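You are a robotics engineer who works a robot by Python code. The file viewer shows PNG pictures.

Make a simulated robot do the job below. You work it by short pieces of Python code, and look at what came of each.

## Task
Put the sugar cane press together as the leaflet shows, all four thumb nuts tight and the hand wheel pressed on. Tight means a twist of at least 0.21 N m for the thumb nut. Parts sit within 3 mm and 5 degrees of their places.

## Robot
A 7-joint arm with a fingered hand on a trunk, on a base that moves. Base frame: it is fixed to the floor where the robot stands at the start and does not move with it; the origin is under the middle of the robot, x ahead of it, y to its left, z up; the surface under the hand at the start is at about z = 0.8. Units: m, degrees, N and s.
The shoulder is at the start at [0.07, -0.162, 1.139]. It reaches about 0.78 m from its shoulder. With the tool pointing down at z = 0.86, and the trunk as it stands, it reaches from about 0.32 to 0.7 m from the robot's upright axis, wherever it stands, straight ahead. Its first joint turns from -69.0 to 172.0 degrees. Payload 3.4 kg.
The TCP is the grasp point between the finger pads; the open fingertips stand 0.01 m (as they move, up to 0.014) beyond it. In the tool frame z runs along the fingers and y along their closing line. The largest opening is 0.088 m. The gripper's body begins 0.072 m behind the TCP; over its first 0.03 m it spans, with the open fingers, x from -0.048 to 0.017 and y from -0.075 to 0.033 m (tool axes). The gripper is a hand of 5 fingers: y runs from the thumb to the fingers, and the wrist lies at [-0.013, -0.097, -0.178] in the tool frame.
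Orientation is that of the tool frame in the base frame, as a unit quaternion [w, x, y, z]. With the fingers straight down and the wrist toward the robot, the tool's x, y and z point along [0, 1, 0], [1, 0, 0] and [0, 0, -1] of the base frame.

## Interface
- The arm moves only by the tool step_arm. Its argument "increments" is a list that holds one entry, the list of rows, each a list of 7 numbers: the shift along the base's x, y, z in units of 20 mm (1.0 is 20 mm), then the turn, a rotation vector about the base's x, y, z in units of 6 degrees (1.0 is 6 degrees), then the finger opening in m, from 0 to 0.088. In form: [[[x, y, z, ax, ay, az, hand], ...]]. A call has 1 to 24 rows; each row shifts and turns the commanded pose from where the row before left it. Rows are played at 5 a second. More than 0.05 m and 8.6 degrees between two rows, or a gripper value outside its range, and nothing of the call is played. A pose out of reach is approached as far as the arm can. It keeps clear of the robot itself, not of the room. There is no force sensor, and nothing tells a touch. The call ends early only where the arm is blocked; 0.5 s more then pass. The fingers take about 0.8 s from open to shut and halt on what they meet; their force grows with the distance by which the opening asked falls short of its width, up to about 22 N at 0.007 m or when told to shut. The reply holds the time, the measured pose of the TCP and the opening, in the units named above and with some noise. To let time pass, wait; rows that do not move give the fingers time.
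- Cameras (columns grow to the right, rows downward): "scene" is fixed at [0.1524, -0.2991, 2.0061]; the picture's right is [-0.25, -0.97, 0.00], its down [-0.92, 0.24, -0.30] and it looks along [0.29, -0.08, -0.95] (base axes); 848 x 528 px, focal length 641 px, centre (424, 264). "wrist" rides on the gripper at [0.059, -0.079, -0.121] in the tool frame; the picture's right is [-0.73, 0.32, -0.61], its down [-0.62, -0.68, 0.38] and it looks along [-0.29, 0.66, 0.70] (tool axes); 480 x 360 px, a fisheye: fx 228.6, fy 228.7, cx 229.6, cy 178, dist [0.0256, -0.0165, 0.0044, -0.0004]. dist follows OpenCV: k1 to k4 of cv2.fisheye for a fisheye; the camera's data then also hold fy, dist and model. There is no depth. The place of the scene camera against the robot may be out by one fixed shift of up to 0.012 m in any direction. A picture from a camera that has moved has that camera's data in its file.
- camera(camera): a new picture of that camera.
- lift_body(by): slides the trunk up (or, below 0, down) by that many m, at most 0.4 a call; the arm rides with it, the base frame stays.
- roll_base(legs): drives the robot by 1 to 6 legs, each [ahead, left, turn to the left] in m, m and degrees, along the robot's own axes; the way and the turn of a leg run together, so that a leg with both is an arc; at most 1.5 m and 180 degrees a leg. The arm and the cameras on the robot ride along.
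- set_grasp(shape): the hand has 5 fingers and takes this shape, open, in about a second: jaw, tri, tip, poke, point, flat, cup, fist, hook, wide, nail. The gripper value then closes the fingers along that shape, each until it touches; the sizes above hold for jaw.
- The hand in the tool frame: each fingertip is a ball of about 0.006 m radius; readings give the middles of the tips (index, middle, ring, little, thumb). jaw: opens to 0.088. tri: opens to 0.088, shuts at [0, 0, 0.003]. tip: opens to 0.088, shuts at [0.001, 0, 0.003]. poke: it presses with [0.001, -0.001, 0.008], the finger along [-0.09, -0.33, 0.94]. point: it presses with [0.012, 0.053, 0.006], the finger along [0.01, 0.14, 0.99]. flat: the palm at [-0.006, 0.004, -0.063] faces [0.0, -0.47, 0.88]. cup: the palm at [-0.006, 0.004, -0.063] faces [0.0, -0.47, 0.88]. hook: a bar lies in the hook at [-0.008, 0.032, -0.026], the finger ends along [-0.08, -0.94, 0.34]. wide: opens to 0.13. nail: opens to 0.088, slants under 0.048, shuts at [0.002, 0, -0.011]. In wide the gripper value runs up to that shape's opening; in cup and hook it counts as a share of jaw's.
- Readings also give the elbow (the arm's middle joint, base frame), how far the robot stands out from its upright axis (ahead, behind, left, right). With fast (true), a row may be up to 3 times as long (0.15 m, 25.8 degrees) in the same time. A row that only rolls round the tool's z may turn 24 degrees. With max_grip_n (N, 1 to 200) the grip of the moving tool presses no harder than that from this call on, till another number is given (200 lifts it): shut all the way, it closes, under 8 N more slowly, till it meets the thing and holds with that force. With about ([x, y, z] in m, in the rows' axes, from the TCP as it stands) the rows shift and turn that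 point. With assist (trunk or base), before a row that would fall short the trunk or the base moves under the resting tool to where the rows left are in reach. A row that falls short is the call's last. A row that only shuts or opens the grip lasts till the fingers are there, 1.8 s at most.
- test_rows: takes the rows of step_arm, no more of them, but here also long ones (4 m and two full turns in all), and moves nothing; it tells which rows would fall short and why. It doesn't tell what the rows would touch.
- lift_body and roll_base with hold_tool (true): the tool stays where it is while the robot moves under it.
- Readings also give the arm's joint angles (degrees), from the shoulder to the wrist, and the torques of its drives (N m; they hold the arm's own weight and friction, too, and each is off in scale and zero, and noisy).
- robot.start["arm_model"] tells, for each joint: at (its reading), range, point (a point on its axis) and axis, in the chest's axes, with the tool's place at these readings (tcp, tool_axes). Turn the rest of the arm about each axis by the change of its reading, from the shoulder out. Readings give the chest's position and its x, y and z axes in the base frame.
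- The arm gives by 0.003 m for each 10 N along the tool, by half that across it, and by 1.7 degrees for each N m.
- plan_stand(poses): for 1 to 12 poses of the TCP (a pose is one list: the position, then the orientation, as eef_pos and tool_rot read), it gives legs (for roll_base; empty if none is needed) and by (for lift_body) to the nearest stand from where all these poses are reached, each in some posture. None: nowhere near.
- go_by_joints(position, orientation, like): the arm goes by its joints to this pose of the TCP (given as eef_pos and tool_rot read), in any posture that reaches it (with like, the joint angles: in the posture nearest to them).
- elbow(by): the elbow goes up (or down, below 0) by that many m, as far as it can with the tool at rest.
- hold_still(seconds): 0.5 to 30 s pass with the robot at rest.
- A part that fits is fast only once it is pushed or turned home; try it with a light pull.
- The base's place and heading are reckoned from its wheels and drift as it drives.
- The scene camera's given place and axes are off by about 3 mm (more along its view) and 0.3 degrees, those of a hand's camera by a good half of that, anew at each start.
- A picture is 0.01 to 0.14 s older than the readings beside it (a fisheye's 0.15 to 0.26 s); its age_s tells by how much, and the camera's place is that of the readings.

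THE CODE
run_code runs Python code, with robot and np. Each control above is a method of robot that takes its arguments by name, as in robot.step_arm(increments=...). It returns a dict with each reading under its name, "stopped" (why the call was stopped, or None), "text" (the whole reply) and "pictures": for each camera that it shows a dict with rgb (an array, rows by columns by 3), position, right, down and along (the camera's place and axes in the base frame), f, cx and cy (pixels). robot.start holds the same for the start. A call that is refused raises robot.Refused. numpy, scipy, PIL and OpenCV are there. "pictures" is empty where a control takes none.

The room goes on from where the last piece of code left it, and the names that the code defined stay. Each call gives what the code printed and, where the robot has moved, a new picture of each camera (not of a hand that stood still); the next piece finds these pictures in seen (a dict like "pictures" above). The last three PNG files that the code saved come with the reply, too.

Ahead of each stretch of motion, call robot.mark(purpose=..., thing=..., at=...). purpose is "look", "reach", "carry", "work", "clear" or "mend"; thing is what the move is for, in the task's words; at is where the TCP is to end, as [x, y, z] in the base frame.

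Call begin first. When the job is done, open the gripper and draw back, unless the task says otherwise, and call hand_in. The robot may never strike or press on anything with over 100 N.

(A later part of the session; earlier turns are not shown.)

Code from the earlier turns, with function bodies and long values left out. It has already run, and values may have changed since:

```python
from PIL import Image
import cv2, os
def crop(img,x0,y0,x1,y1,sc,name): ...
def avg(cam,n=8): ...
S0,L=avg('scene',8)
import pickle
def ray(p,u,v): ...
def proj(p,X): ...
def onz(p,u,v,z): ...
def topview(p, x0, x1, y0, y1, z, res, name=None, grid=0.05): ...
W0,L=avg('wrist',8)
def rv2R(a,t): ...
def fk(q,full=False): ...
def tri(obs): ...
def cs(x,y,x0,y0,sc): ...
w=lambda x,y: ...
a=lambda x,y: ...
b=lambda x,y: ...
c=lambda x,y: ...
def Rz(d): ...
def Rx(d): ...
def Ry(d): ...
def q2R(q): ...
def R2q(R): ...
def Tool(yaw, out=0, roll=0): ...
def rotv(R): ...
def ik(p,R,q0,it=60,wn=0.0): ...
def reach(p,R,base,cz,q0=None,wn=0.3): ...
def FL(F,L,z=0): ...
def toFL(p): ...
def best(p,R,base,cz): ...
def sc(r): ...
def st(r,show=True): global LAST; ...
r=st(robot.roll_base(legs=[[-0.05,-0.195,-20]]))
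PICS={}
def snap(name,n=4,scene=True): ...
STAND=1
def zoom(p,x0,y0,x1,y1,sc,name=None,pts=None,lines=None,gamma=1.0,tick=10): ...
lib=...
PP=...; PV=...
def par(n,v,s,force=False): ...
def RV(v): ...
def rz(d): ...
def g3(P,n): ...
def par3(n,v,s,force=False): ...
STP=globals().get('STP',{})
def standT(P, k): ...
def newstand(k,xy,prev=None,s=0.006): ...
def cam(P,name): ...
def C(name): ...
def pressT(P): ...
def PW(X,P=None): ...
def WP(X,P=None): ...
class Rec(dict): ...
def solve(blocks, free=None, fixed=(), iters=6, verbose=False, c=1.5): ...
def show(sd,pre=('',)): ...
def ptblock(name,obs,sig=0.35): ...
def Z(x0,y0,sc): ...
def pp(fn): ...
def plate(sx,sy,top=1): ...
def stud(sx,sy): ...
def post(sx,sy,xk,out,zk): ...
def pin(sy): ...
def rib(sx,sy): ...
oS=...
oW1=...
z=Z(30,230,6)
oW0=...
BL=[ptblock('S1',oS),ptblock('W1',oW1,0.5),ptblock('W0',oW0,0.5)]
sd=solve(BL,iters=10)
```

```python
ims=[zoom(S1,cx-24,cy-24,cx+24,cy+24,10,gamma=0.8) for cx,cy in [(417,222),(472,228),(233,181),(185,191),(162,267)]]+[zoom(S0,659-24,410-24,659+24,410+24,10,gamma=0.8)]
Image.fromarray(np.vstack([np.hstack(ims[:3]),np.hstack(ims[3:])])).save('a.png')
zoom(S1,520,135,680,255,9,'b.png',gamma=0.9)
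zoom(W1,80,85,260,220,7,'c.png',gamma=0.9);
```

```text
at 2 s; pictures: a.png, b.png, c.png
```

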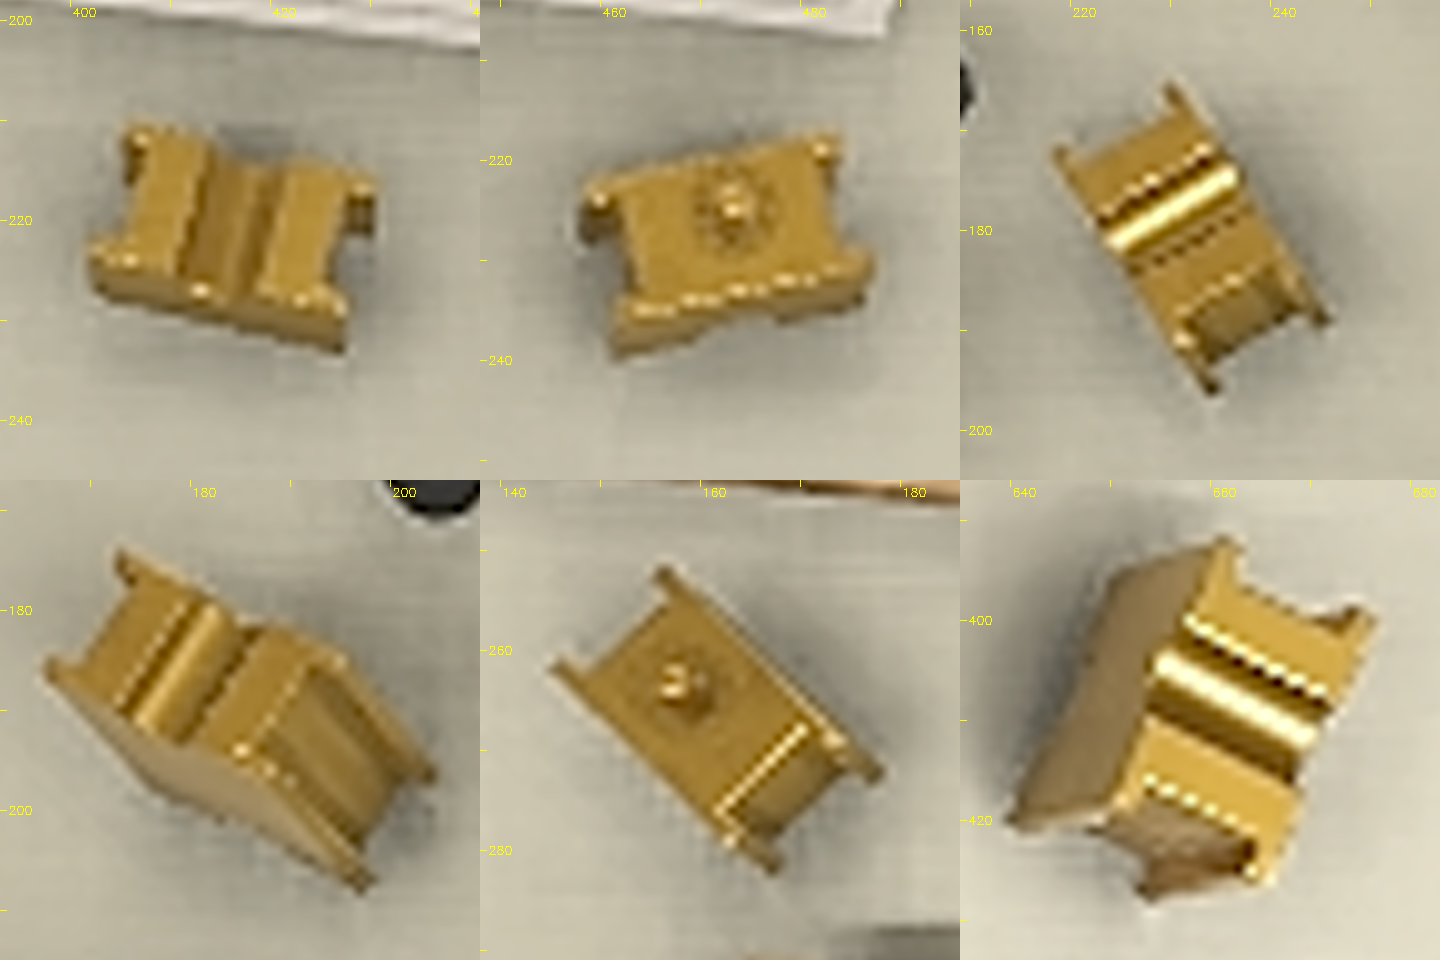

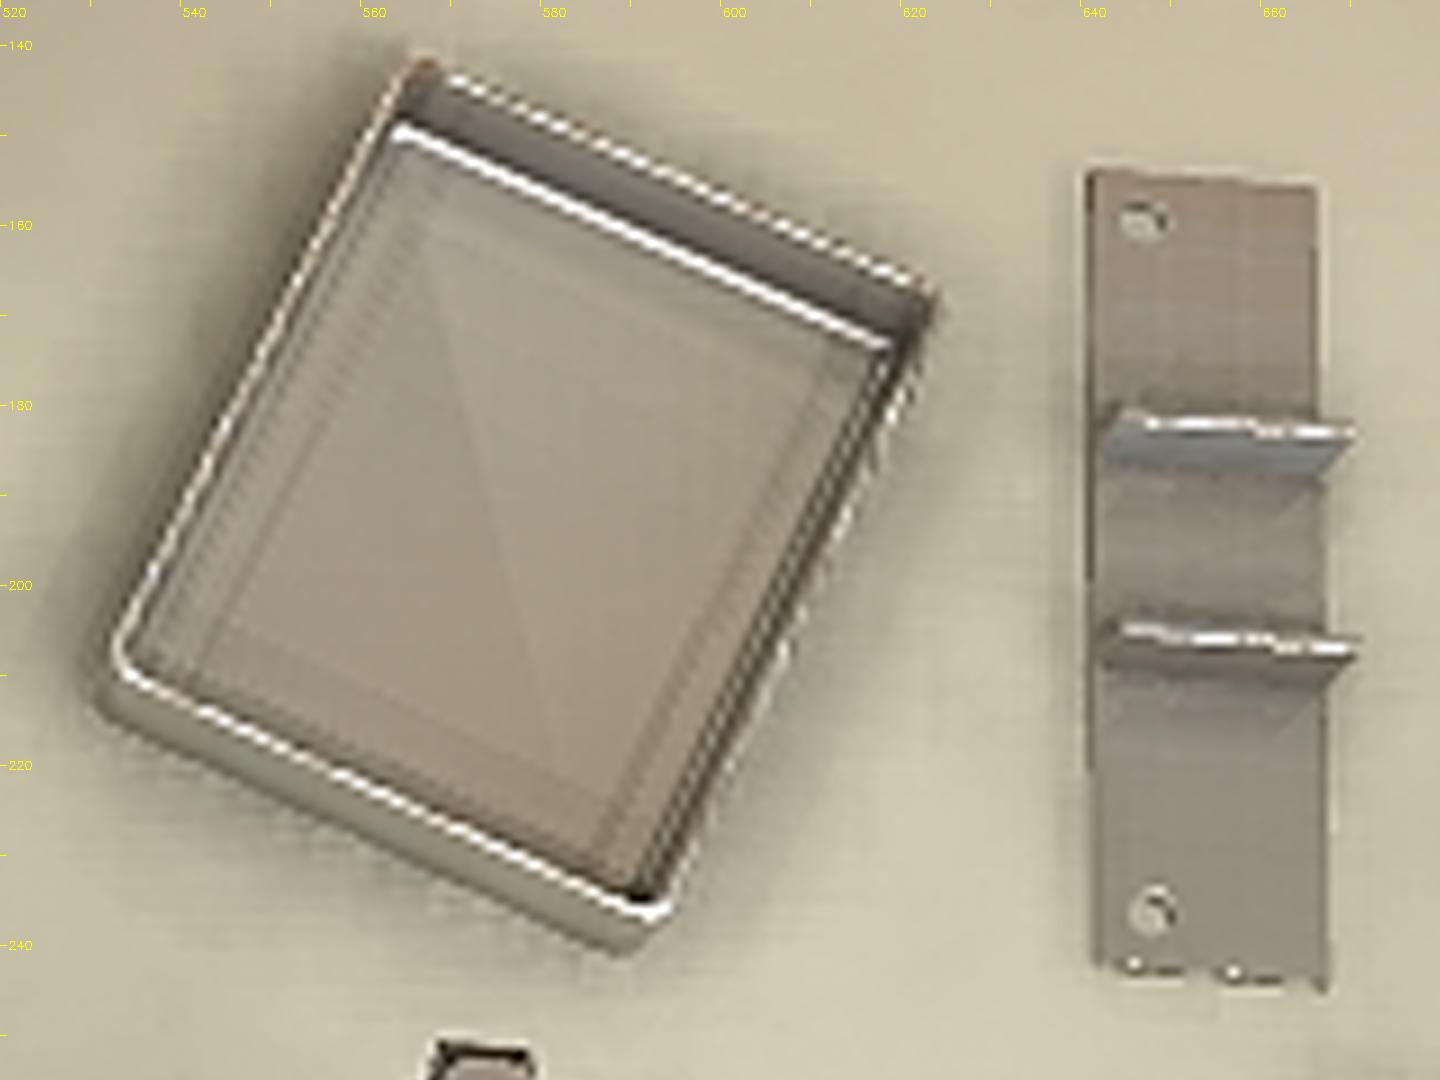

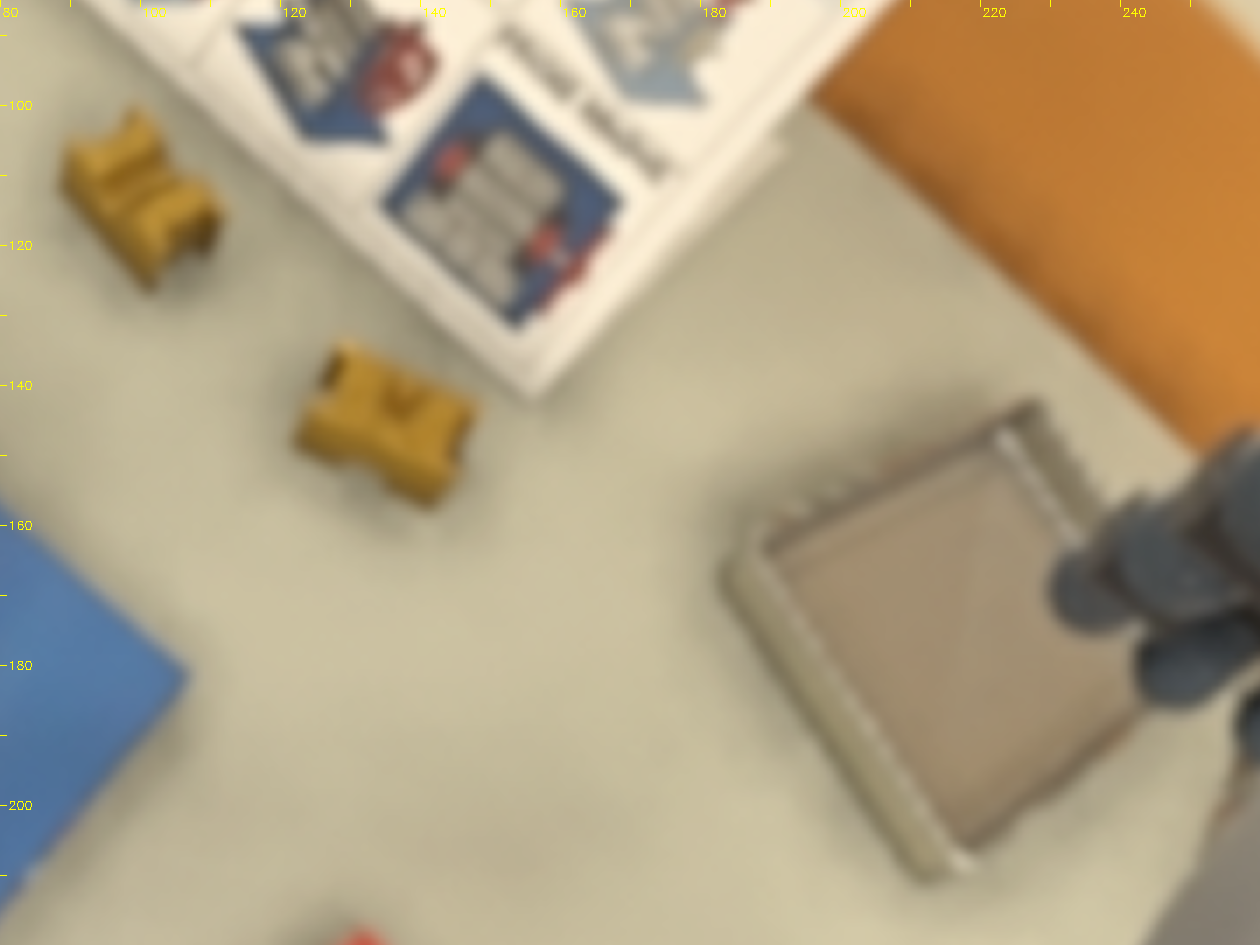

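```python
lib=r'''
from scipy.ndimage import map_coordinates, gaussian_filter1d
class G:
    def __init__(s): s.segs=[]; s.boxes=[]; s.cyls=[]; s.sil=[]
    def seg(s,a,b): s.segs.append((a,b))
    def poly(s,pts,close=True):
        n=len(pts)
        for i in range(n if close else n-1): s.segs.append((pts[i],pts[(i+1)%n]))
    def box(s,x0,x1,y0,y1,z0,z1,edges='tbv'):
        s.boxes.append((min(x0,x1),max(x0,x1),min(y0,y1),max(y0,y1),min(z0,z1),max(z0,z1))); c=[(x0,y0),(x1,y0),(x1,y1),(x0,y1)]
        if 't' in edges: s.poly([(x,y,z1) for x,y in c])
        if 'b' in edges: s.poly([(x,y,z0) for x,y in c])
        if 'v' in edges:
            for x,y in c: s.seg((x,y,z0),(x,y,z1))
    def circ(s,c,ax,r,n=20,a0=0,a1=360):
        e=np.eye(3); u,v=e[(ax+1)%3],e[(ax+2)%3]; t=np.radians(np.linspace(a0,a1,n+1))
        s.poly(list(np.array(c)+r*(np.cos(t)[:,None]*u+np.sin(t)[:,None]*v)),False)
    def cyl(s,c,ax,l0,l1,r,ends='01',solid=True,n=20):
        a=np.array(c,float); b=a.copy(); a[ax]=l0; b[ax]=l1
        if solid: s.cyls.append((a,b,r))
        s.sil.append((a,b,r))
        if '0' in ends: s.circ(a,ax,r,n)
        if '1' in ends: s.circ(b,ax,r,n)
    def allsegs(s,o):
        out=list(s.segs)
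        for a,b,r in s.sil:
            d=(b-a)/np.linalg.norm(b-a); w=o-a; w=w-(w@d)*d; D=np.linalg.norm(w); w=w/D; n=np.cross(d,w); c=min(r/D,0.999)
            for sg in (1,-1):
                off=r*(c*w+sg*np.sqrt(1-c*c)*n); out.append((a+off,b+off))
        return np.array(out,float)
    def hides(s,o,X,eps=0.0002):
        d=X-o; L=np.linalg.norm(d,axis=1); d=d/L[:,None]; d=np.where(np.abs(d)<1e-9,1e-9,d); hid=np.zeros(len(X),bool)
        for bx in s.boxes:
            lo=np.array(bx[0::2])+eps; hi=np.array(bx[1::2])-eps
            t0=(lo-o)/d; t1=(hi-o)/d; a=np.minimum(t0,t1).max(1); b=np.maximum(t0,t1).min(1)
            hid|=(a<b)&(a<L)&(b>0)
        for A,B,r in s.cyls:
            ax=B-A; h=np.linalg.norm(ax); ax=ax/h; w=o-A; wa=w@ax; da=d@ax; da=np.where(np.abs(da)<1e-9,1e-9,da); wp=w-wa*ax; dp=d-da[:,None]*ax
            aa=(dp*dp).sum(1)+1e-12; bb=dp@wp; cc=wp@wp-(r*0.975-eps)**2; D=bb*bb-aa*cc; sq=np.sqrt(np.maximum(D,0))
            t0=(eps-wa)/da; t1=(h-eps-wa)/da
            a=np.maximum((-bb-sq)/aa,np.minimum(t0,t1)); b=np.minimum((-bb+sq)/aa,np.maximum(t0,t1))
            hid|=(D>0)&(a<b)&(a<L)&(b>0)
        return hid
class Obj:
    def __init__(s,geom,pose): s.geom=geom; s.pose=pose    # geom(P)->G ; pose(P,picname)->R,t
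    def segs(s,P,name,c):
        R,t=s.pose(P,name); return s.geom(P).allsegs((c['position']-t)@R)@R.T+t
    def hides(s,P,name,o,X):
        R,t=s.pose(P,name); return s.geom(P).hides((o-t)@R,(X-t)@R)
def ontable(n,x=None,y=None,a=0,s=0.01):
    if x is not None: par(n+'_x',x,s,True); par(n+'_y',y,s,True); par(n+'_a',a,10,True)
    return lambda P,name=None:(rz(P[n+'_a']),np.array([P[n+'_x'],P[n+'_y'],P['tab']]))
TOOL_OF_CAM=None
def toolT(P,name):
    # tool pose in the world for a picture pair (from the hand camera's pose, which is noise free)
    p=PICS['W'+name[1:]]; M=np.array([p['right'],p['down'],p['along']],float); U,_,Vt=np.linalg.svd(M); M=U@Vt
    R=M.T@CAM_M; t=np.array(p['position'])-R@CAM_O
    n='W'+name[1:]
    if n+'tx' in P: t=t+g3(P,n+'t')
    Rs,ts=standT(P,p['stand']); return Rs@R,Rs@t+ts
def visible(obj,name,occ=(),step=2.0,P=None,trim=0.0):
    P=P or PV; c=cam(P,name); S=obj.segs(P,name,c); uv=proj(c,S); Lp=np.linalg.norm(uv[:,1]-uv[:,0],axis=1)
    I=[];T=[]
    for i,l in enumerate(Lp):
        n=int(min(max(1,round(l/step)),200)); tt=(np.arange(n)+0.5)/n
        if trim and l>3: tt=tt[(tt*l>trim)&((1-tt)*l>trim)]
        I+= [i]*len(tt); T+=list(tt)
    I=np.array(I,int); T=np.array(T); X=S[I,0]+(S[I,1]-S[I,0])*T[:,None]; u=proj(c,X); h,w=c['rgb'].shape[:2]
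    ok=(u[:,0]>3)&(u[:,0]<w-4)&(u[:,1]>3)&(u[:,1]<h-4)&((X-c['position'])@c['along']>0.01)
    if name[0]=='W': ok&=np.hypot(u[:,0]-229.6,u[:,1]-178)<252
    for o in [obj]+[o for o in occ if o is not obj]: ok&=~o.hides(P,name,c['position'],X)
    mk=PICS[name].get('mask')
    if mk is not None: ok&=~mk[u[:,1].clip(0,h-1).astype(int),u[:,0].clip(0,w-1).astype(int)]
    d=S[I,1]-S[I,0]; d/=np.linalg.norm(d,axis=1,keepdims=True)+1e-12; tg=proj(c,X+d*1e-4)-u; tg/=np.linalg.norm(tg,axis=1,keepdims=True)+1e-12
    return I[ok],T[ok],u[ok],tg[ok]
def edgeblock(obj,name,occ=(),search=2.0,thr=5,sig=None,chan=None,step=2.0,sel=None,crowd=1.5):
    I,T,u,tg=visible(obj,name,occ,step,trim=1.2)
    sig=sig or (0.6 if name[0]=='S' else 0.8)
    img=PICS[name]['rgb'].astype(float)
    if chan is not None: img=img@np.array(chan,float).reshape(-1,3).T
    nr=np.stack([-tg[:,1],tg[:,0]],1); ds=np.arange(-search-2.5,search+2.51,0.25)
    ok=np.ones(len(I),bool); m=u.copy()
    if len(I):
        if crowd:
            dd=u[None]-u[:,None]; dn=np.abs((dd*nr[:,None]).sum(-1)); dt=np.abs((dd*tg[:,None]).sum(-1))
            cr=crowd*(1 if name[0]=='S' else 1.5)
            ok&=~((dn<cr)&(dn>0.35)&(dt<1.1)&(I[None]!=I[:,None])&(np.abs(tg@tg.T)>0.9)&(np.abs(I[None]-I[:,None])>1)).any(1)
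        pts=u[:,None,None]+nr[:,None,None]*ds[None,:,None,None]+tg[:,None,None]*np.array([-1,0,1.])[None,None,:,None]
        pr=np.stack([map_coordinates(img[...,k],[pts[...,1],pts[...,0]],order=1,mode='nearest').mean(-1) for k in range(img.shape[2])],-1)
        g=np.sqrt((gaussian_filter1d(pr,2.4,axis=1,order=1)**2).mean(-1))*4
        pk=np.zeros_like(g,bool); pk[:,1:-1]=(g[:,1:-1]>=g[:,:-2])&(g[:,1:-1]>g[:,2:])
        scv=np.where(pk&(np.abs(ds)<=search)&(g>thr),g*np.exp(-0.5*(ds/search)**2*2),0); k=scv.argmax(1); ok&=scv.max(1)>0; k=k.clip(1,len(ds)-2); r=np.arange(len(I))
        a,b_,c_=g[r,k-1],g[r,k],g[r,k+1]; off=ds[k]+0.25*np.clip(0.5*(a-c_)/np.minimum(a-2*b_+c_,-1e-9),-1,1); m=u+nr*off[:,None]
        if sel is not None: ok&=sel(I,u)
        wt=np.clip(b_/12,0.4,1)[ok]
    else: wt=np.zeros(0)
    I,T,m,nr=I[ok],T[ok],m[ok],nr[ok]
    if len(I):
        cnt=np.bincount(I)[I]; wt=wt/np.sqrt(np.maximum(1,cnt/6))
    def f(P):
        c=cam(P,name); S=obj.segs(P,name,c)
        if not len(I): return np.zeros(0)
        return ((proj(c,S[I,0]+(S[I,1]-S[I,0])*T[:,None])-m)*nr).sum(1)*wt/sig
    f.name=name; f.m=m; f.sig=sig; f.c=0.6; f.wt=wt; f.obj=obj
    return f
def overlay(name,objs,box=None,sc=None,fn=None,blocks=(),gamma=0.85,size=900,pad=8,occ=(),raw=False):
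    L=[]; allu=[]
    for o in objs:
        I,T,u,tg=visible(o,name,list(objs)+list(occ),1.0); L+=[np.array([a-0.3*t,a+0.3*t]) for a,t in zip(u,tg)]; allu.append(u)
    if box is None:
        u=allu[0]; box=(*(u.min(0)-pad),*(u.max(0)+pad))
    box=[int(round(t)) for t in box]
    sc=sc or min(14,size/max(box[2]-box[0],box[3]-box[1]))
    pts=[m for f in blocks if getattr(f,'name',None)==name and hasattr(f,'m') for m in f.m]
    im=zoom(PICS[name],*box,sc,lines=L,pts=pts,gamma=gamma)
    if raw: im=np.hstack([zoom(PICS[name],*box,sc,gamma=gamma),im])
    if fn: Image.fromarray(im).save(fn)
    return im
def tile(ims,fn,w=1500):
    rows=[];cur=[]
    for im in ims:
        if cur and sum(i.shape[1]+4 for i in cur)+im.shape[1]>w: rows.append(cur); cur=[]
        cur.append(im)
    rows.append(cur); W=max(sum(i.shape[1]+4 for i in r) for r in rows); H=sum(max(i.shape[0] for i in r)+4 for r in rows)
    out=np.zeros((H,W,3),np.uint8); y=0
    for r in rows:
        x=0
        for i in r: out[y:y+i.shape[0],x:x+i.shape[1]]=i; x+=i.shape[1]+4
        y+=max(i.shape[0] for i in r)+4
    Image.fromarray(out).save(fn)
def fit(items,free=None,fixed=(),extra=(),searches=(3,2,1.5),occ=(),**kw):
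    for s in searches:
        B=[edgeblock(it[0],it[1],occ=occ,search=s,**{**kw,**(it[2] if len(it)>2 else {})}) for it in items]
        sd=solve(B+list(extra),free=free,fixed=fixed,iters=3)
    return sd,B
def rms(B): print(' '.join('%s:%d/%.2f'%(f.name,len(f.m),np.median(np.abs(f(PV)*f.sig/f.wt))*1.48 if len(f.m) else 0) for f in B))
# ---------- models ----------
def g_press(P):
    m=lambda k:P['m_'+k]; g=G()
    g.box(-m('px'),m('px'),-m('py'),m('py'),0,m('t0'),'tb')
    for sy in (1,-1):
        y0,y1=sy*m('yc')-m('hy'),sy*m('yc')+m('hy')
        g.box(-m('x1')-0.001,m('x1')+0.001,y0,y1,0,m('zs'),''); g.poly([(-m('x1'),y0,m('zs')),(m('x1'),y0,m('zs')),(m('x1'),y1,m('zs')),(-m('x1'),y1,m('zs'))])
        for sx in (1,-1):
            g.box(sx*m('x1'),sx*m('x2'),y0,y1,0,m('zt'),'t')
            for y in (y0,y1):
                g.seg((sx*m('x1'),y,m('zs')),(sx*m('x1'),y,m('zt'))); g.seg((sx*m('x2'),y,m('t0')),(sx*m('x2'),y,m('zt')))
            g.cyl((sx*m('xs'),sy*m('yc'),0),2,m('zt'),m('zst'),m('rs'),n=10)
        g.box(-m('xb'),-m('x2'),y0,y1,m('zb')-m('hb'),m('zb'),'tbv')
        g.cyl((-m('xp'),sy*m('yc'),0),2,m('zb'),m('zp'),m('rp'),n=10)
    return g
PRESS=Obj(g_press,lambda P,name=None:pressT(P))
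def g_block(kind):
    def f(P):
        a,b,ai,bi,r=[P['b_'+k] for k in('l','t','li','ti','r')]; h=P['b_h'+kind]; g=G()
        g.box(-ai,ai,-b,b,0,h,''); g.box(-a,a,bi,b,0,h,''); g.box(-a,a,-b,-bi,0,h,'')
        for z,gr in((0,kind in'mt'),(h,kind in'lm')):
            for s in(1,-1):
                e=r if gr else 0
                g.poly([(s*e,b,z),(s*a,b,z),(s*a,bi,z),(s*ai,bi,z),(s*ai,-bi,z),(s*a,-bi,z),(s*a,-b,z),(s*e,-b,z)],close=gr)
        for sx in(1,-1):
            for sy in(1,-1):
                for x,y in((a,b),(a,bi)): g.seg((sx*x,sy*y,0),(sx*x,sy*y,h))
        if kind=='t': g.cyl((0,0,0),2,h,h+P['b_hp'],P['b_rp'],n=8)
        return g
    return f
def g_tray(P):
    a,b,h=P['tr_l'],P['tr_w'],P['tr_h']; g=G(); c=0.007; t=0.002
    for s in(1,-1):
        g.box(s*a,s*(a-t),-b,b,0,h,''); g.box(-a,a,s*b,s*(b-t),0,h,'')
        for z in(0,h):
            g.seg((s*a,-b+c,z),(s*a,b-c,z)); g.seg((-a+c,s*b,z),(a-c,s*b,z))
    g.box(-a,a,-b,b,0,t,'')
    return g
'''
exec(lib); open('lib3.py','w').write(lib)
for n,v,s in [('rs',.004,.001),('hb',.012,.004),('rp',.004,.001)]: par('m_'+n,v,s)
for n,v,s in [('l',.027,.002),('t',.015,.002),('li',.0205,.002),('ti',.0105,.002),('r',.009,.002),('hl',.024,.006),('hm',.056,.008),('ht',.024,.006),('hp',.008,.004),('rp',.003,.001)]: par('b_'+n,v,s)
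PV['m_xo']=PV['m_yo']=0; PP['m_xo']=PP['m_yo']=(0,0)
# tool->camera from the two readings
for n in('W0','W1'):
    p=PICS[n]; R=q2R(p['read']['tool_rot']); print((p['position']-np.array(p['read']['eef_pos']))@R, (np.array([p['right'],p['down'],p['along']])@R).ravel())
sd,B=fit([(PRESS,'S1'),(PRESS,'W0'),(PRESS,'W1')],extra=BL,thr=3); show(sd); rms(B)
tile([overlay(n,[PRESS],blocks=B,size=740) for n in('S1','W1','W0')],'a.png')
```

```text
[ 0.0596 -0.0782 -0.1219] [-0.7258  0.3223 -0.6077 -0.624  -0.6803  0.3846 -0.2894  0.6584  0.6948]
[ 0.0595 -0.0779 -0.1213] [-0.7269  0.3211 -0.607  -0.6224 -0.6816  0.3848 -0.2902  0.6576  0.6952]
m_hb=13.1(2.6)  m_hy=9.7(0.1)  m_px=120.0(1.0)  m_py=135.5(1.1)  m_rp=2.3(0.2)  m_rs=3.5(0.1)  m_t0=10.1(1.9)  m_x1=20.9(0.2)  m_x2=51.6(0.4)  m_xb=108.1(0.9)  m_xp=70.7(0.6)  m_xr=90.3(0.8)  m_xs=36.2(0.3)  m_yc=85.3(0.7)  m_yr=40.0(0.5)  m_zb=112.2(2.3)  m_zp=131.5(2.3)  m_zr=15.8(2.7)  m_zs=77.1(2.2)  m_zst=235.3(2.6)  m_zt=207.9(2.4)  pr_a=-20.13(0.18)  pr_x=396.5(2.0)  pr_y=-309.1(2.3)  sc_rx=0.27(0.07)  sc_ry=-0.07(0.07)  sc_rz=0.11(0.17)  sc_tx=3.2(3.1)  sc_ty=0.2(2.6)  sc_tz=0.7(6.2)  st1a=0.25(0.16)  st1x=-0.8(1.7)  st1y=-1.6(2.7)  tab=801.2(4.4)  wc_rx=0.11(0.11)  wc_ry=-0.12(0.09)  wc_rz=0.10(0.12)  wc_tx=-0.1(1.9)  wc_ty=0.1(1.9)  wc_tz=-0.0(1.9)
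S1:555/0.30 W0:304/0.50 W1:292/0.37
at 2 s; pictures: a.png
```

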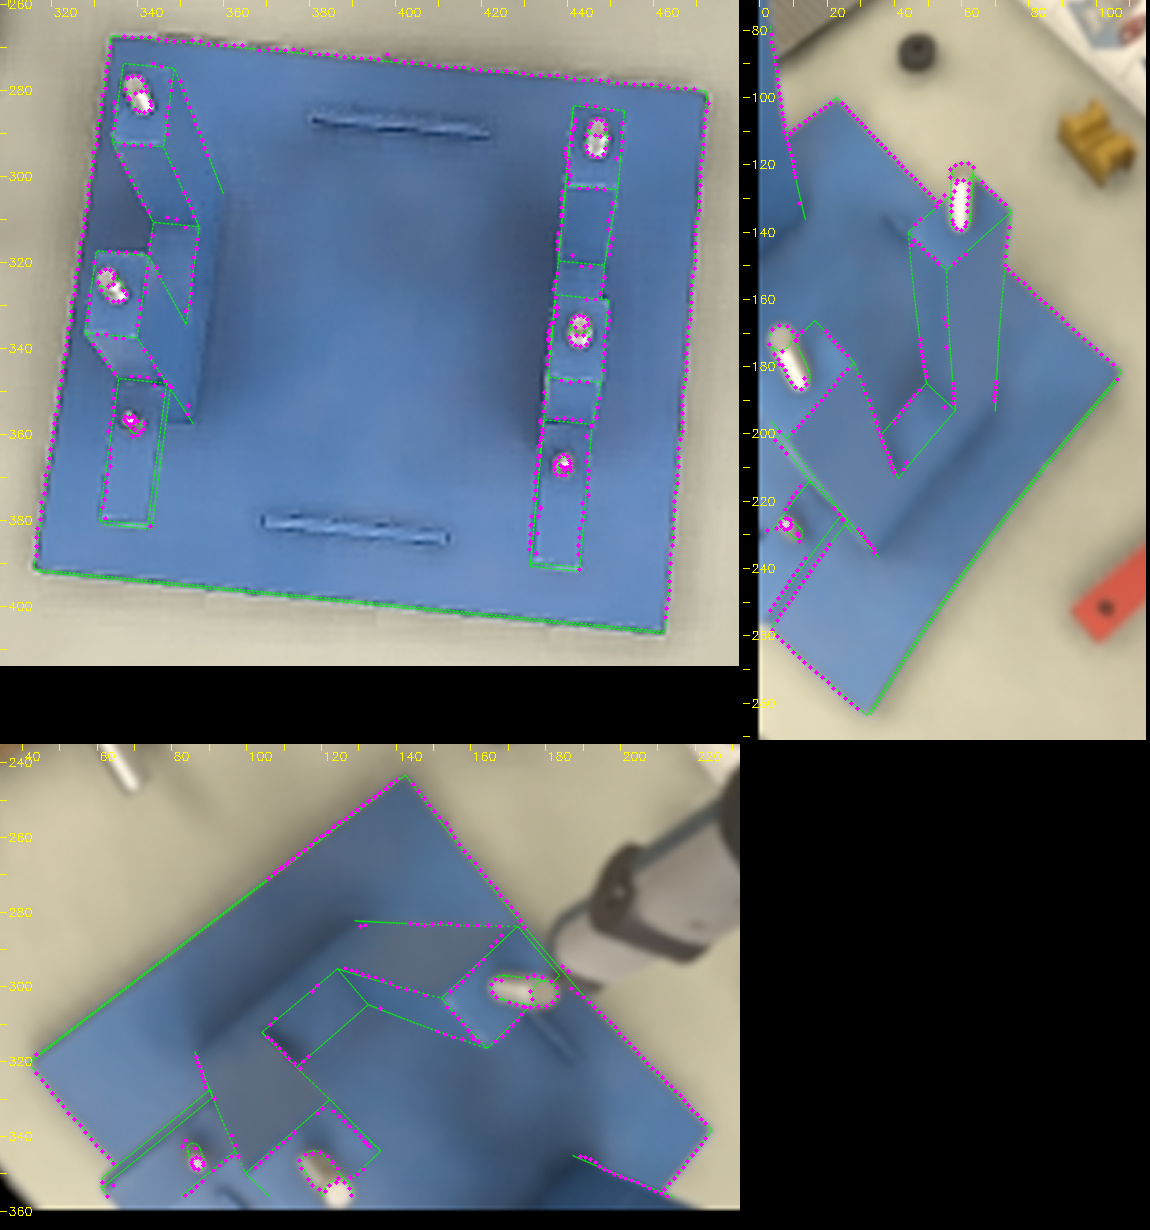

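```python
def camtool():
    global CAM_M,CAM_O
    os_=[];Ms=[]
    for n,p in PICS.items():
        if n[0]=='W':
            R=q2R(p['read']['tool_rot']); os_.append((p['position']-np.array(p['read']['eef_pos']))@R); Ms.append(np.array([p['right'],p['down'],p['along']])@R)
    U,_,Vt=np.linalg.svd(np.mean(Ms,0)); CAM_M=U@Vt; CAM_O=np.mean(os_,0); return CAM_O,np.std(os_,0)
camtool()
def init2(n,p1,p2,z,name='S1'):
    A=onz(C(name),*p1,PV['tab']+z); B_=onz(C(name),*p2,PV['tab']+z); c=(A+B_)/2; d=B_-A
    return ontable(n,c[0],c[1],np.degrees(np.arctan2(d[1],d[0])))
t=lambda i,x,y,cx,cy:(cx-24+(x-480*(i%3))/10,cy-24+(y-480*(i//3))/10)
OBJ={}
OBJ['lA']=Obj(g_block('l'),init2('lA',t(0,338,240,417,222),t(0,135,195,417,222),0.024))
OBJ['tA']=Obj(g_block('t'),init2('tA',t(1,832,210,472,228),t(1,628,252,472,228),0.024))
OBJ['lB']=Obj(g_block('l'),init2('lB',t(2,1228,290,233,181),t(2,1128,142,233,181),0.024))
OBJ['mL']=Obj(g_block('m'),init2('mL',t(3,272,700,185,191),t(3,108,625,185,191),0.056))
OBJ['tB']=Obj(g_block('t'),init2('tB',t(4,762,768,162,267),t(4,630,635,162,267),0.024))
OBJ['mR']=Obj(g_block('m'),init2('mR',t(5,1203,810,659,410),t(5,1282,605,659,410),0.056,'S0'))
z=Z(520,135,9)
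par('tr_l',.085,.004); par('tr_w',.065,.004); par('tr_h',.028,.006)
OBJ['tray']=Obj(g_tray,init2('tray',z(386,792),z(679,176),0.028))
def op(o,fn,name=None):
    def f(P):
        R,t=o.pose(P,name); return R@np.array(fn(P),float)+t
    return f
def tc(sx,sy,top,nm=None): return op(OBJ['tray'],lambda P:[sx*(P['tr_l']-0.001*top),sy*(P['tr_w']-0.001*top),P['tr_h']*top],nm)
z1=Z(80,85,7)
TB=[ptblock('S1',[(tc(1,1,1),z(420,62)),(tc(1,-1,1),z(938,290)),(tc(-1,-1,1),z(668,922)),(tc(-1,1,1),z(105,662)),(tc(-1,1,0),z(80,712)),(tc(-1,-1,0),z(632,968))],0.7),
    ptblock('W1',[(tc(-1,1,1),z1(752,530)),(tc(-1,-1,1),z1(965,872)),(tc(1,1,1),z1(1035,400)),(tc(-1,1,0),z1(712,570)),(tc(-1,-1,0),z1(922,892))],1.0)]
sd=solve(TB,free=['tr']); show(sd)
BR=[[1,0.3,-1.3]]
items=[(OBJ[k],n) for k,ns in dict(lA=['S1','W1'],tA=['S1','W1','W0'],lB=['S1','W0'],mL=['S1','W0'],tB=['S1','W0'],mR=['S0']).items() for n in ns]
sd,B2=fit(items,free=['b_','lA','lB','tA','tB','mL','mR'],chan=BR,thr=8,step=1.0,crowd=0); show(sd); rms(B2)
tile([overlay(n,[o],blocks=B2,size=290,pad=4) for o,n in items]+[overlay(n,[OBJ['tray']],size=440) for n in('S1','W1')],'a.png')
```

```text
tr_h=27.5(2.2)  tr_l=84.4(0.8)  tr_w=66.6(0.6)  tray_a=-41.71(0.36)  tray_x=588.6(1.0)  tray_y=-734.7(1.0)
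b_hl=20.0(0.6)  b_hm=53.0(0.6)  b_hp=12.6(1.7)  b_ht=18.7(0.5)  b_l=25.5(0.1)  b_li=20.6(0.1)  b_r=8.9(0.2)  b_rp=3.0(0.6)  b_t=14.9(0.1)  b_ti=9.8(0.1)  lA_a=61.64(0.50)  lA_x=607.9(0.3)  lA_y=-402.9(0.2)  lB_a=19.37(0.43)  lB_x=788.5(0.3)  lB_y=-61.5(0.2)  mL_a=48.65(0.43)  mL_x=780.5(0.3)  mL_y=29.0(0.2)  mR_a=-42.53(0.38)  mR_x=139.6(0.1)  mR_y=-732.6(0.2)  tA_a=88.35(0.52)  tA_x=565.8(0.2)  tA_y=-507.6(0.2)  tB_a=33.26(0.43)  tB_x=640.5(0.3)  tB_y=101.4(0.2)
S1:126/0.22 W1:77/0.77 S1:114/0.35 W1:71/1.05 W0:64/0.84 S1:122/0.17 W0:55/0.38 S1:138/0.26 W0:81/0.83 S1:123/0.24 W0:75/0.63 S0:175/0.28
at 2 s; pictures: a.png
```

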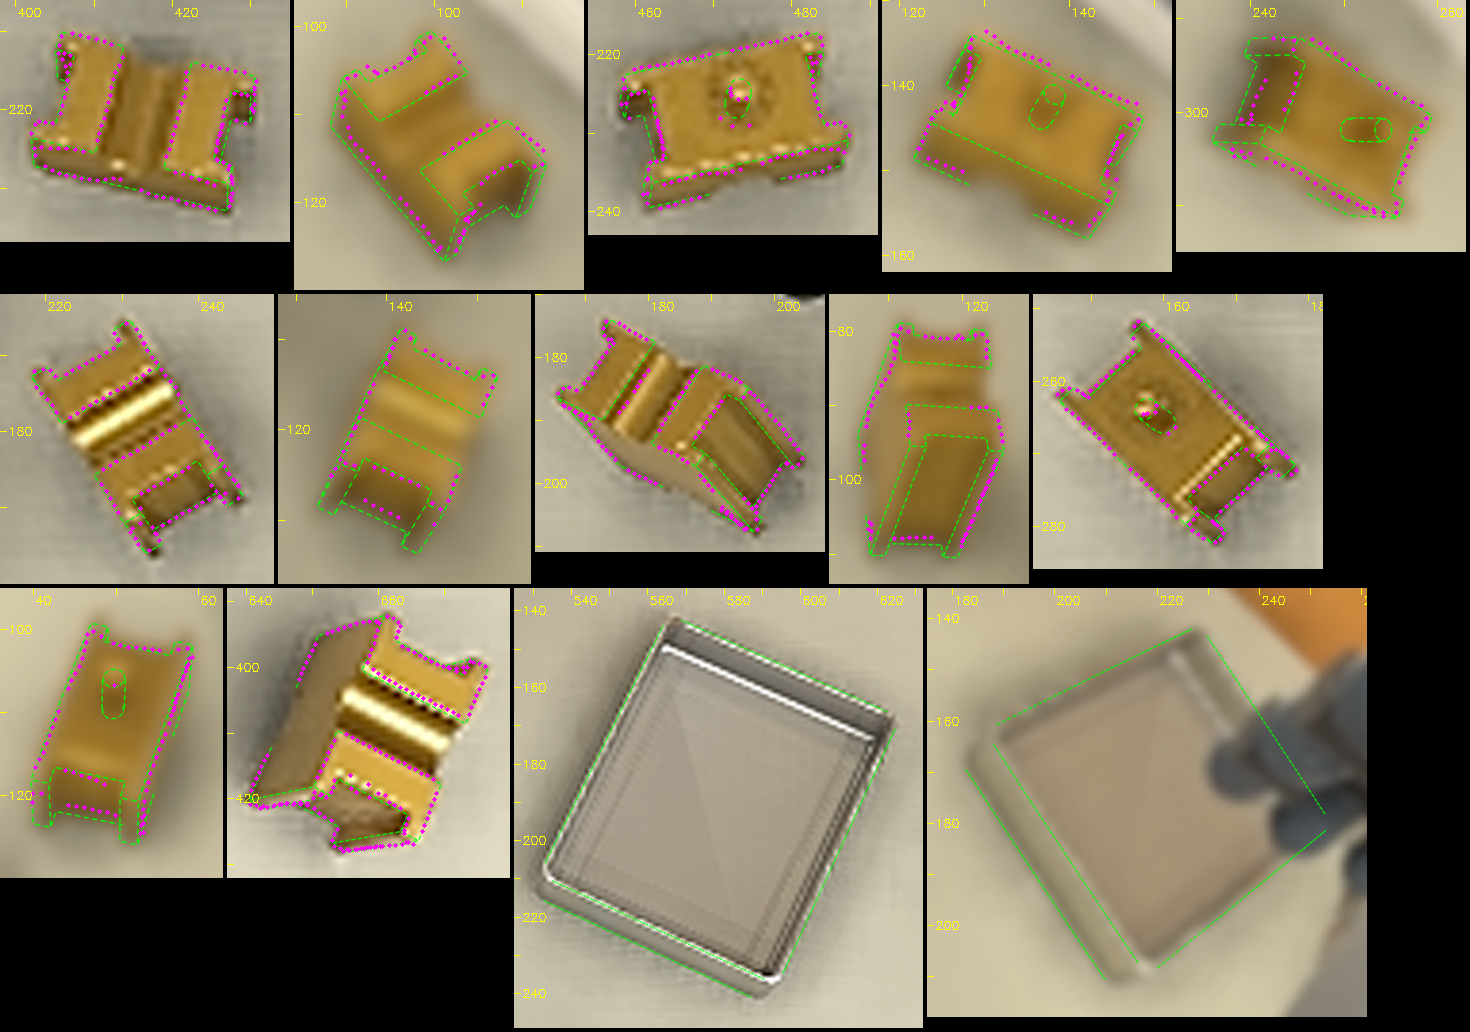

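```python
KEEP=dict(press0=B,blocks0=B2,pts0=BL,tray0=TB)
def allb(): return [f for v in KEEP.values() for f in v]
sd=solve(allb(),iters=3)
_,KEEP['blocks0']=fit(items,free=['b_','lA','lB','tA','tB','mL','mR'],chan=BR,thr=8,step=1.0,crowd=0,searches=(1.5,))
sd=solve(allb(),iters=3); show(sd); rms(KEEP['blocks0']+KEEP['press0'])
def sideview(name,x=0.005,y0=-0.09,y1=0.09,z0=-0.11,z1=0.05,res=0.0002,gamma=0.6):
    c=C(name); R,t=toolT(PV,name)
    ys=np.arange(y0,y1,res); zs=np.arange(z0,z1,res); ZZ,YY=np.meshgrid(zs,ys,indexing='ij')
    X=np.stack([np.full_like(YY,x),YY,ZZ],-1)@R.T+t; uv=proj(c,X).astype(np.float32)
    im=cv2.remap(c['rgb'],uv[...,0],uv[...,1],cv2.INTER_CUBIC); im=(255*(im/255.)**gamma).astype(np.uint8); ov=im.copy()
    for y in np.arange(np.ceil(y0*100)/100,y1,0.01): k=int(round((y-y0)/res)); cv2.line(ov,(k,0),(k,9999),(0,255,255),1)
    for z in np.arange(np.ceil(z0*100)/100,z1,0.01): k=int(round((z-z0)/res)); cv2.line(ov,(0,k),(9999,k),(0,255,255),1)
    im=cv2.addWeighted(ov,0.25,im,0.75,0)
    for y in np.arange(np.ceil(y0*100)/100,y1,0.01): cv2.putText(im,'%d'%round(y*1000),(int((y-y0)/res),12),0,0.4,(255,255,0),1)
    for z in np.arange(np.ceil(z0*100)/100,z1,0.01): cv2.putText(im,'%d'%round(z*1000),(0,int((z-z0)/res)),0,0.4,(255,255,0),1)
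    return im
def tipcircles(name):
    c=C(name); R,t=toolT(PV,name); L=[]
    for f in PICS[name]['read']['fingertips']:
        X=R@np.array(f)+t; d=X-c['position']; d/=np.linalg.norm(d); u=np.cross(d,[0,0,1]); u/=np.linalg.norm(u); v=np.cross(d,u); a=np.linspace(0,2*np.pi,30)
        L.append(proj(c,X+0.006*(np.cos(a)[:,None]*u+np.sin(a)[:,None]*v)))
    return L
tile([sideview('W1'),zoom(W1,170,120,340,320,3.5,lines=tipcircles('W1'),gamma=0.6)],'a.png',1600)
```

```text
b_hl=18.4(0.6)  b_hm=52.2(0.7)  b_hp=14.1(1.4)  b_ht=17.6(0.6)  b_l=25.5(0.2)  b_li=20.6(0.2)  b_r=8.9(0.2)  b_rp=3.4(0.5)  b_t=14.9(0.1)  b_ti=9.8(0.2)  lA_a=61.48(0.54)  lA_x=607.6(2.1)  lA_y=-403.3(2.2)  lB_a=19.42(0.45)  lB_x=788.4(2.7)  lB_y=-61.8(2.1)  mL_a=48.60(0.46)  mL_x=779.9(2.7)  mL_y=28.5(2.3)  mR_a=-42.72(0.42)  mR_x=139.5(2.9)  mR_y=-732.6(3.6)  m_hb=13.2(2.5)  m_hy=9.7(0.1)  m_px=120.1(0.7)  m_py=135.5(0.8)  m_rp=2.3(0.2)  m_rs=3.5(0.1)  m_t0=8.6(1.0)  m_x1=21.0(0.2)  m_x2=51.6(0.3)  m_xb=108.0(0.7)  m_xp=70.7(0.5)  m_xr=90.2(0.6)  m_xs=36.3(0.2)  m_yc=85.2(0.5)  m_yr=39.9(0.4)  m_zb=110.9(1.4)  m_zp=130.1(1.4)  m_zr=16.0(2.1)  m_zs=75.8(1.4)  m_zst=233.5(1.6)  m_zt=206.1(1.4)  pr_a=-20.16(0.16)  pr_x=396.0(1.8)  pr_y=-309.3(1.9)  sc_rx=0.15(0.06)  sc_ry=-0.11(0.06)  sc_rz=0.11(0.15)  sc_tx=0.9(2.6)  sc_ty=1.3(2.1)  sc_tz=0.1(4.6)  st1a=0.16(0.09)  st1x=-0.8(1.5)  st1y=-1.2(2.1)  tA_a=88.38(0.55)  tA_x=565.4(2.1)  tA_y=-508.0(2.5)  tB_a=33.32(0.46)  tB_x=639.9(2.2)  tB_y=100.8(2.5)  tab=802.5(3.3)  tr_h=26.9(2.2)  tr_l=84.6(0.9)  tr_w=66.5(0.7)  tray_a=-41.75(0.39)  tray_x=588.0(2.6)  tray_y=-735.0(3.6)  wc_rx=0.16(0.10)  wc_ry=-0.08(0.08)  wc_rz=0.13(0.11)  wc_tx=-0.1(1.8)  wc_ty=0.2(1.8)  wc_tz=-0.0(1.8)
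S1:117/0.27 W1:76/0.41 S1:109/0.39 W1:71/0.48 W0:63/0.95 S1:128/0.23 W0:57/0.37 S1:143/0.33 W0:81/0.65 S1:120/0.30 W0:71/0.42 S0:159/0.29 S1:555/0.34 W0:304/0.47 W1:292/0.35
at 2 s; pictures: a.png
```

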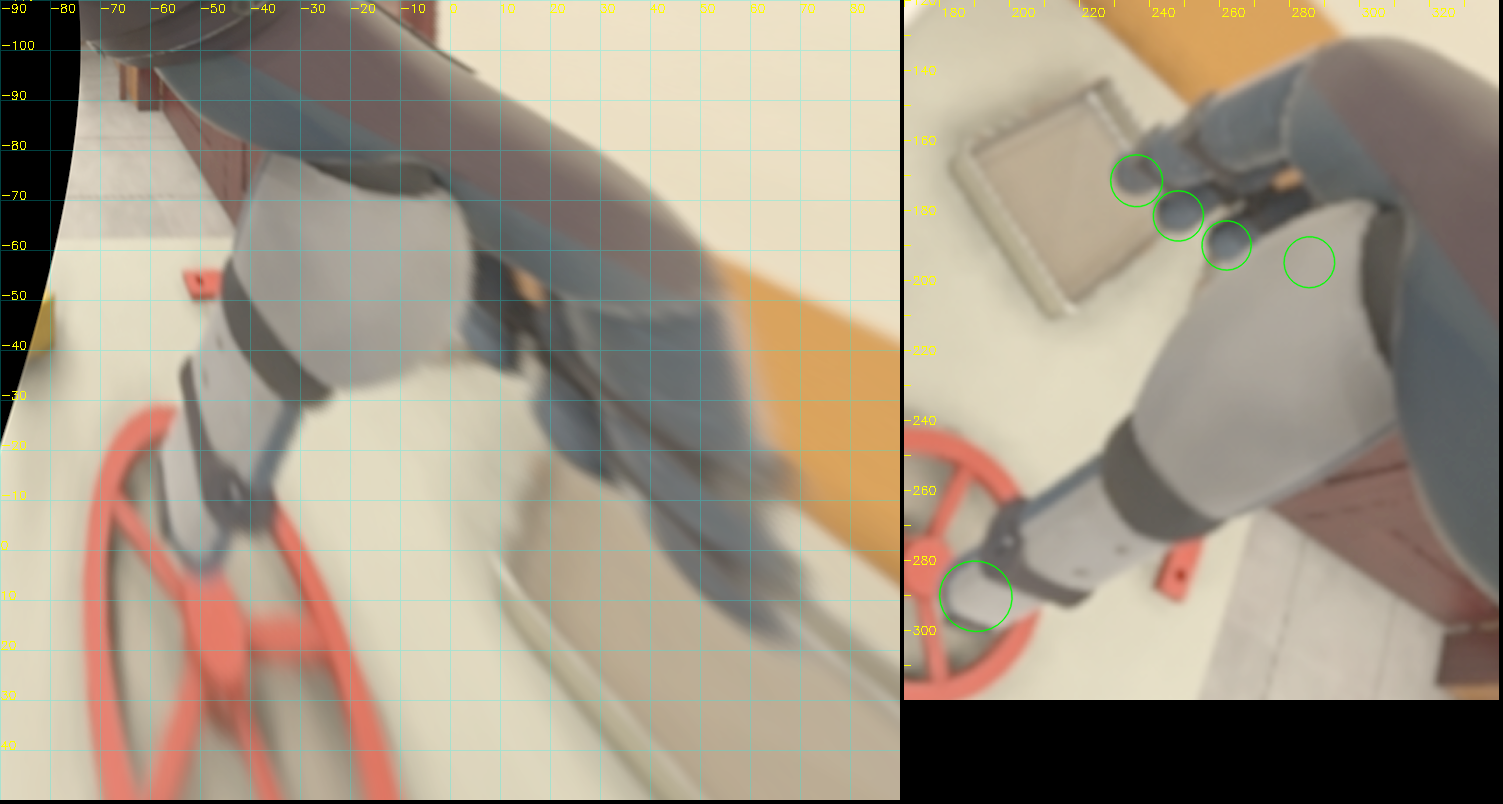

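```python
lib=r'''
def W2O(p,R=None):
    Rs,ts=standT(PV,STAND)
    return Rs.T@(np.asarray(p,float)-ts) if R is None else (Rs.T@(np.asarray(p,float)-ts),Rs.T@R)
def O2W(p,R):
    Rs,ts=standT(PV,STAND); return Rs@np.asarray(p,float)+ts,Rs@R
def meas(r=None):
    r=r or LAST; return np.array(r['eef_pos']),q2R(r['tool_rot'])
def resync():
    global CMD
    p,R=meas(); CMD=[p,R,CMD[2] if 'CMD' in globals() else 0.088]
def cur(): return O2W(CMD[0],CMD[1])
def plan(wps,v=0.04,w=7.5,vend=None,start=None,blend=0.03,v0=0.02):
    """wps: list of (p,R,opening) in world; None keeps. Returns odometry-frame poses, one per row."""
    p0,R0,g0=start or CMD; P=[p0];Rs=[R0];Gs=[g0]
    for wp in wps:
        p,R,g=(list(wp)+[None,None])[:3]
        P.append(P[-1] if p is None else W2O(p)); Rs.append(Rs[-1] if R is None else W2O([0,0,0],R)[1]); Gs.append(Gs[-1] if g is None else g)
    D=[]
    for i in range(len(P)-1):
        rv=rotv(Rs[i+1]@Rs[i].T); c=max(np.linalg.norm(P[i+1]-P[i])/v,np.degrees(np.linalg.norm(rv))/w,abs(Gs[i+1]-Gs[i])/0.03,1e-3); n=max(2,int(c*20))
        for k in range(n): D.append((P[i]+(P[i+1]-P[i])*k/n,RV(rv*k/n)@Rs[i],Gs[i]+(Gs[i+1]-Gs[i])*k/n))
    D.append((P[-1],Rs[-1],Gs[-1])); X=np.array([d[0] for d in D]); N=len(X)
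    if blend and len(P)>2:
        h=int(blend/v*20); Y=X.copy()
        for i in range(N):
            k=min(h,i,N-1-i); Y[i]=X[i-k:i+k+1].mean(0)
        X=Y
    dl=np.linalg.norm(np.diff(X,axis=0),axis=1); da=np.array([np.degrees(np.linalg.norm(rotv(D[i+1][1]@D[i][1].T))) for i in range(N-1)]); dg=np.abs(np.diff([d[2] for d in D]))
    s=np.cumsum(dl)-dl/2; e=dl.sum()-s; vend=vend or min(v,0.012); vv=np.minimum(v,np.minimum(np.sqrt(min(v0,v)**2+2*0.02*s),np.sqrt(vend**2+2*0.012*np.maximum(e-vend*0.5,0))))
    T=np.r_[0,np.cumsum(np.maximum(np.maximum(dl/vv,da/w),dg/0.03)+1e-9)]; n=max(1,int(np.ceil(T[-1]-0.05))); out=[]
    for t in np.linspace(0,T[-1],n+1)[1:]:
        u=np.interp(t,T,np.arange(N)); i=min(int(u),N-2); f=u-i
        out.append((X[i]+(X[i+1]-X[i])*f,RV(rotv(D[i+1][1]@D[i][1].T)*f)@D[i][1],D[i][2]+(D[i+1][2]-D[i][2])*f))
    return out
def torows(poses,start=None):
    p,R,g=start or CMD; rows=[]
    for q,S,h in poses:
        rows.append([float(x) for x in (*((q-p)/0.02),*(np.degrees(rotv(S@R.T))/6),np.clip(h,0,GMAX))]); p,R=q,S
    return rows
GMAX=0.088
def play(poses,show=True,**kw):
    global CMD
    n=len(poses); k=int(np.ceil(n/24)); cuts=np.linspace(0,n,k+1).round().astype(int)
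    for a,b in zip(cuts[:-1],cuts[1:]):
        r=st(robot.step_arm(increments=[torows(poses[a:b])],**kw),False); CMD=list(poses[b-1]); p,R=meas()
        e=p-CMD[0]; ea=np.degrees(rotv(R@CMD[1].T))
        if r['stopped'] or np.linalg.norm(e)>0.008 or np.linalg.norm(ea)>4:
            print('!!',r['stopped'],e,ea); print(r['text']); raise RuntimeError('short')
    if show: st(r); print('  rows',n,'err mm',(e*1e3).round(1),'deg',ea.round(2))
    return r
def go(wps,show=True,v=0.04,w=7.5,vend=None,blend=0.03,v0=0.02,**kw): return play(plan(wps,v,w,vend,blend=blend,v0=v0),show,**kw)
def test(wps):
    p0=[]
    for wp in wps:
        p,R=W2O(wp[0],wp[1]); p0.append((p,R,CMD[2]))
    r=robot.test_rows(increments=[torows(p0)]); print(r['text']); return r
def grip(g,n=1,**kw): return play([(CMD[0],CMD[1],g)]*n,**kw)
def lift(by,**kw):
    z0=LAST['trunk travel left (down, up)'][1]; r=st(robot.lift_body(by=by,**kw))
    if not kw.get('hold_tool'): CMD[0]=CMD[0]+[0,0,by]
    print('  cmd-meas mm',((meas()[0]-CMD[0])*1e3).round(1)); return r
def mark(purpose,thing,at): robot.mark(purpose=purpose,thing=thing,at=[float(round(x,4)) for x in W2O(at)])
def basepose():
    b=LAST['robot x, y, heading']; p,R=O2W([b[0],b[1],0],rz(b[2])); return (p[0],p[1],np.degrees(np.arctan2(R[1,0],R[0,0])))
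def follow(wps,base=None,cz=None,q0=None,start=None):
    """my own IK along a path (continuity), to see margins"""
    base=base or basepose(); cz=cz or LAST['chest position'][2]; q=np.radians(LAST['joint angles']) if q0 is None else np.radians(q0)
    for wp in wps:
        r=reach(wp[0],wp[1],base,wp[2] if len(wp)>2 and wp[2] and wp[2]>0.5 else cz,q,wn=0.1); q=np.radians(r['q']); print(r['q'].astype(int),'err',r['err'],r['ang'],'margin',r['margin'],'j',r['j'],'elb',r['elbow'])
'''
exec(lib); open('lib4.py','w').write(lib)
resync(); CMD[0]=toolT(PV,'W1')[0]@np.zeros(3)+CMD[0]
Rt,tt=OBJ['tray'].pose(PV); ya=PV['tray_a']; pa=PV['pr_a']
Gp=Rt@[-PV['tr_l']+0.001,0.002,0.019]+tt; GR=Tool(ya,25)
print(Gp,basepose())
follow([(Gp+[0,0,0.07],GR),(Gp,GR),(Gp+[0,0,0.27],GR,1.41),(PW([-0.02,-0.15,0.29]),Tool(pa,25),1.41),(PW([-0.084,0,0.29]),Tool(pa,25),1.41),(PW([-0.084,0,0.18]),Tool(pa,25),1.41),(PW([-0.084,0,0.03]),Tool(pa,25),1.41),(PW([-0.084,0,0.03]),Tool(pa,25),1.25)])
test([(Gp+[-0.02,0.02,0.08],GR),(Gp,GR)]);
```

```text
[ 0.5269 -0.6778  0.8215] (np.float64(-0.08410207982782152), np.float64(-0.1791863271677933), np.float64(-19.939153549525667))
[ 75  29 -86  52  20 -45  77] err 0.0 0.0 margin 36 j 6 elb [ 0.14  -0.566  1.066]
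[ 65  22 -76  38   9 -36  78] err 0.0 0.0 margin 36 j 4 elb [ 0.151 -0.531  1.021]
[ 63  22 -70  37   6 -36  75] err 0.0 0.0 margin 35 j 4 elb [ 0.15  -0.528  1.285]
[ 28  44 -62 125 -14 -74  74] err 0.0 0.0 margin 7 j 6 elb [-0.023 -0.579  1.204]
[ -7  -6 -41 122 -43 -68  33] err 0.0 0.0 margin 13 j 6 elb [-0.07  -0.303  1.104]
[ -6   1 -43 102 -51 -54  56] err 0.0 0.0 margin 24 j 2 elb [-0.082 -0.338  1.101]
[  3  -1 -50  58 -77 -43 103] err 0.0 0.0 margin 22 j 2 elb [-0.029 -0.339  1.104]
[ -6   2 -44 105 -50 -56  55] err 0.0 0.0 margin 25 j 6 elb [-0.08  -0.343  0.94 ]
every row is in reach
fingertips at the last pose, as now bent (base frame): [[0.564, -0.703, 0.841], [0.556, -0.715, 0.841], [0.545, -0.724, 0.843], [0.53, -0.728, 0.857], [0.494, -0.647, 0.8]]
at 2 s; pictures: scene, wrist
```

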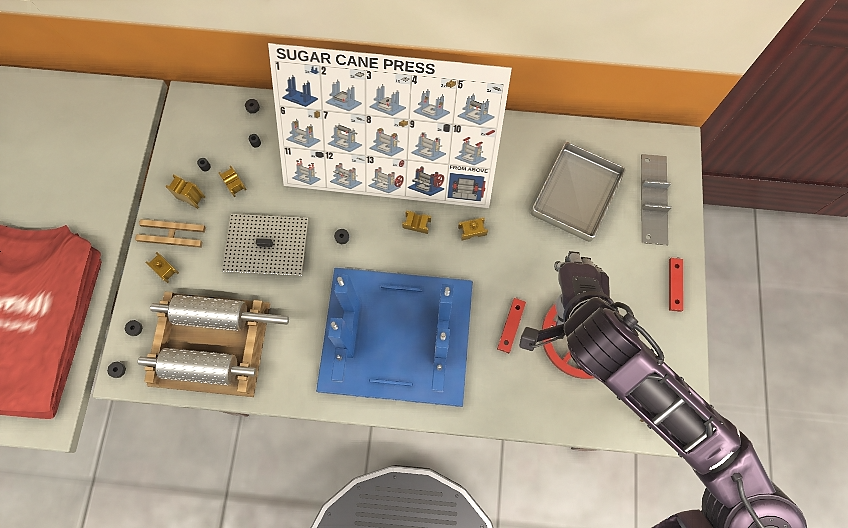

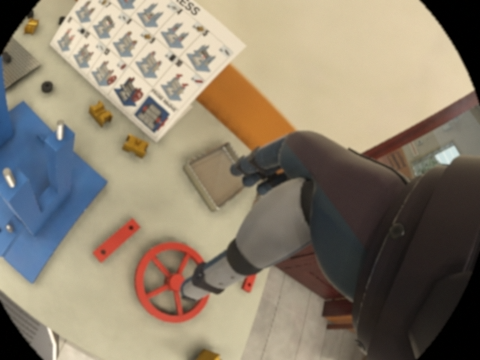

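```python
mark('reach','tray',Gp)
go([(Gp+[-0.015,0.013,0.12],GR,0.03),(Gp+[0,0,0.045],GR,0.024)])
snap('2')
```

```text
t 5.3 stop None pos [0.5289, -0.6754, 0.8681] q [0.199, 0.892, 0.397, 0.088] w 0.0238 
  j [83.4, 27.3, -112.4, 52.0, 27.4, -41.2, 94.7] tau [16.15, 1.38, 4.13, -1.14, -0.53, -0.11, 0.03] elb [0.1565, -0.562, 1.0879] base [-0.0833, -0.1781, -20.1] cz 1.1312
  rows 11 err mm [2.6 2.9 1.6] deg [-0.13 -0.06 -0.11]
at 5 s; pictures: scene, wrist
```

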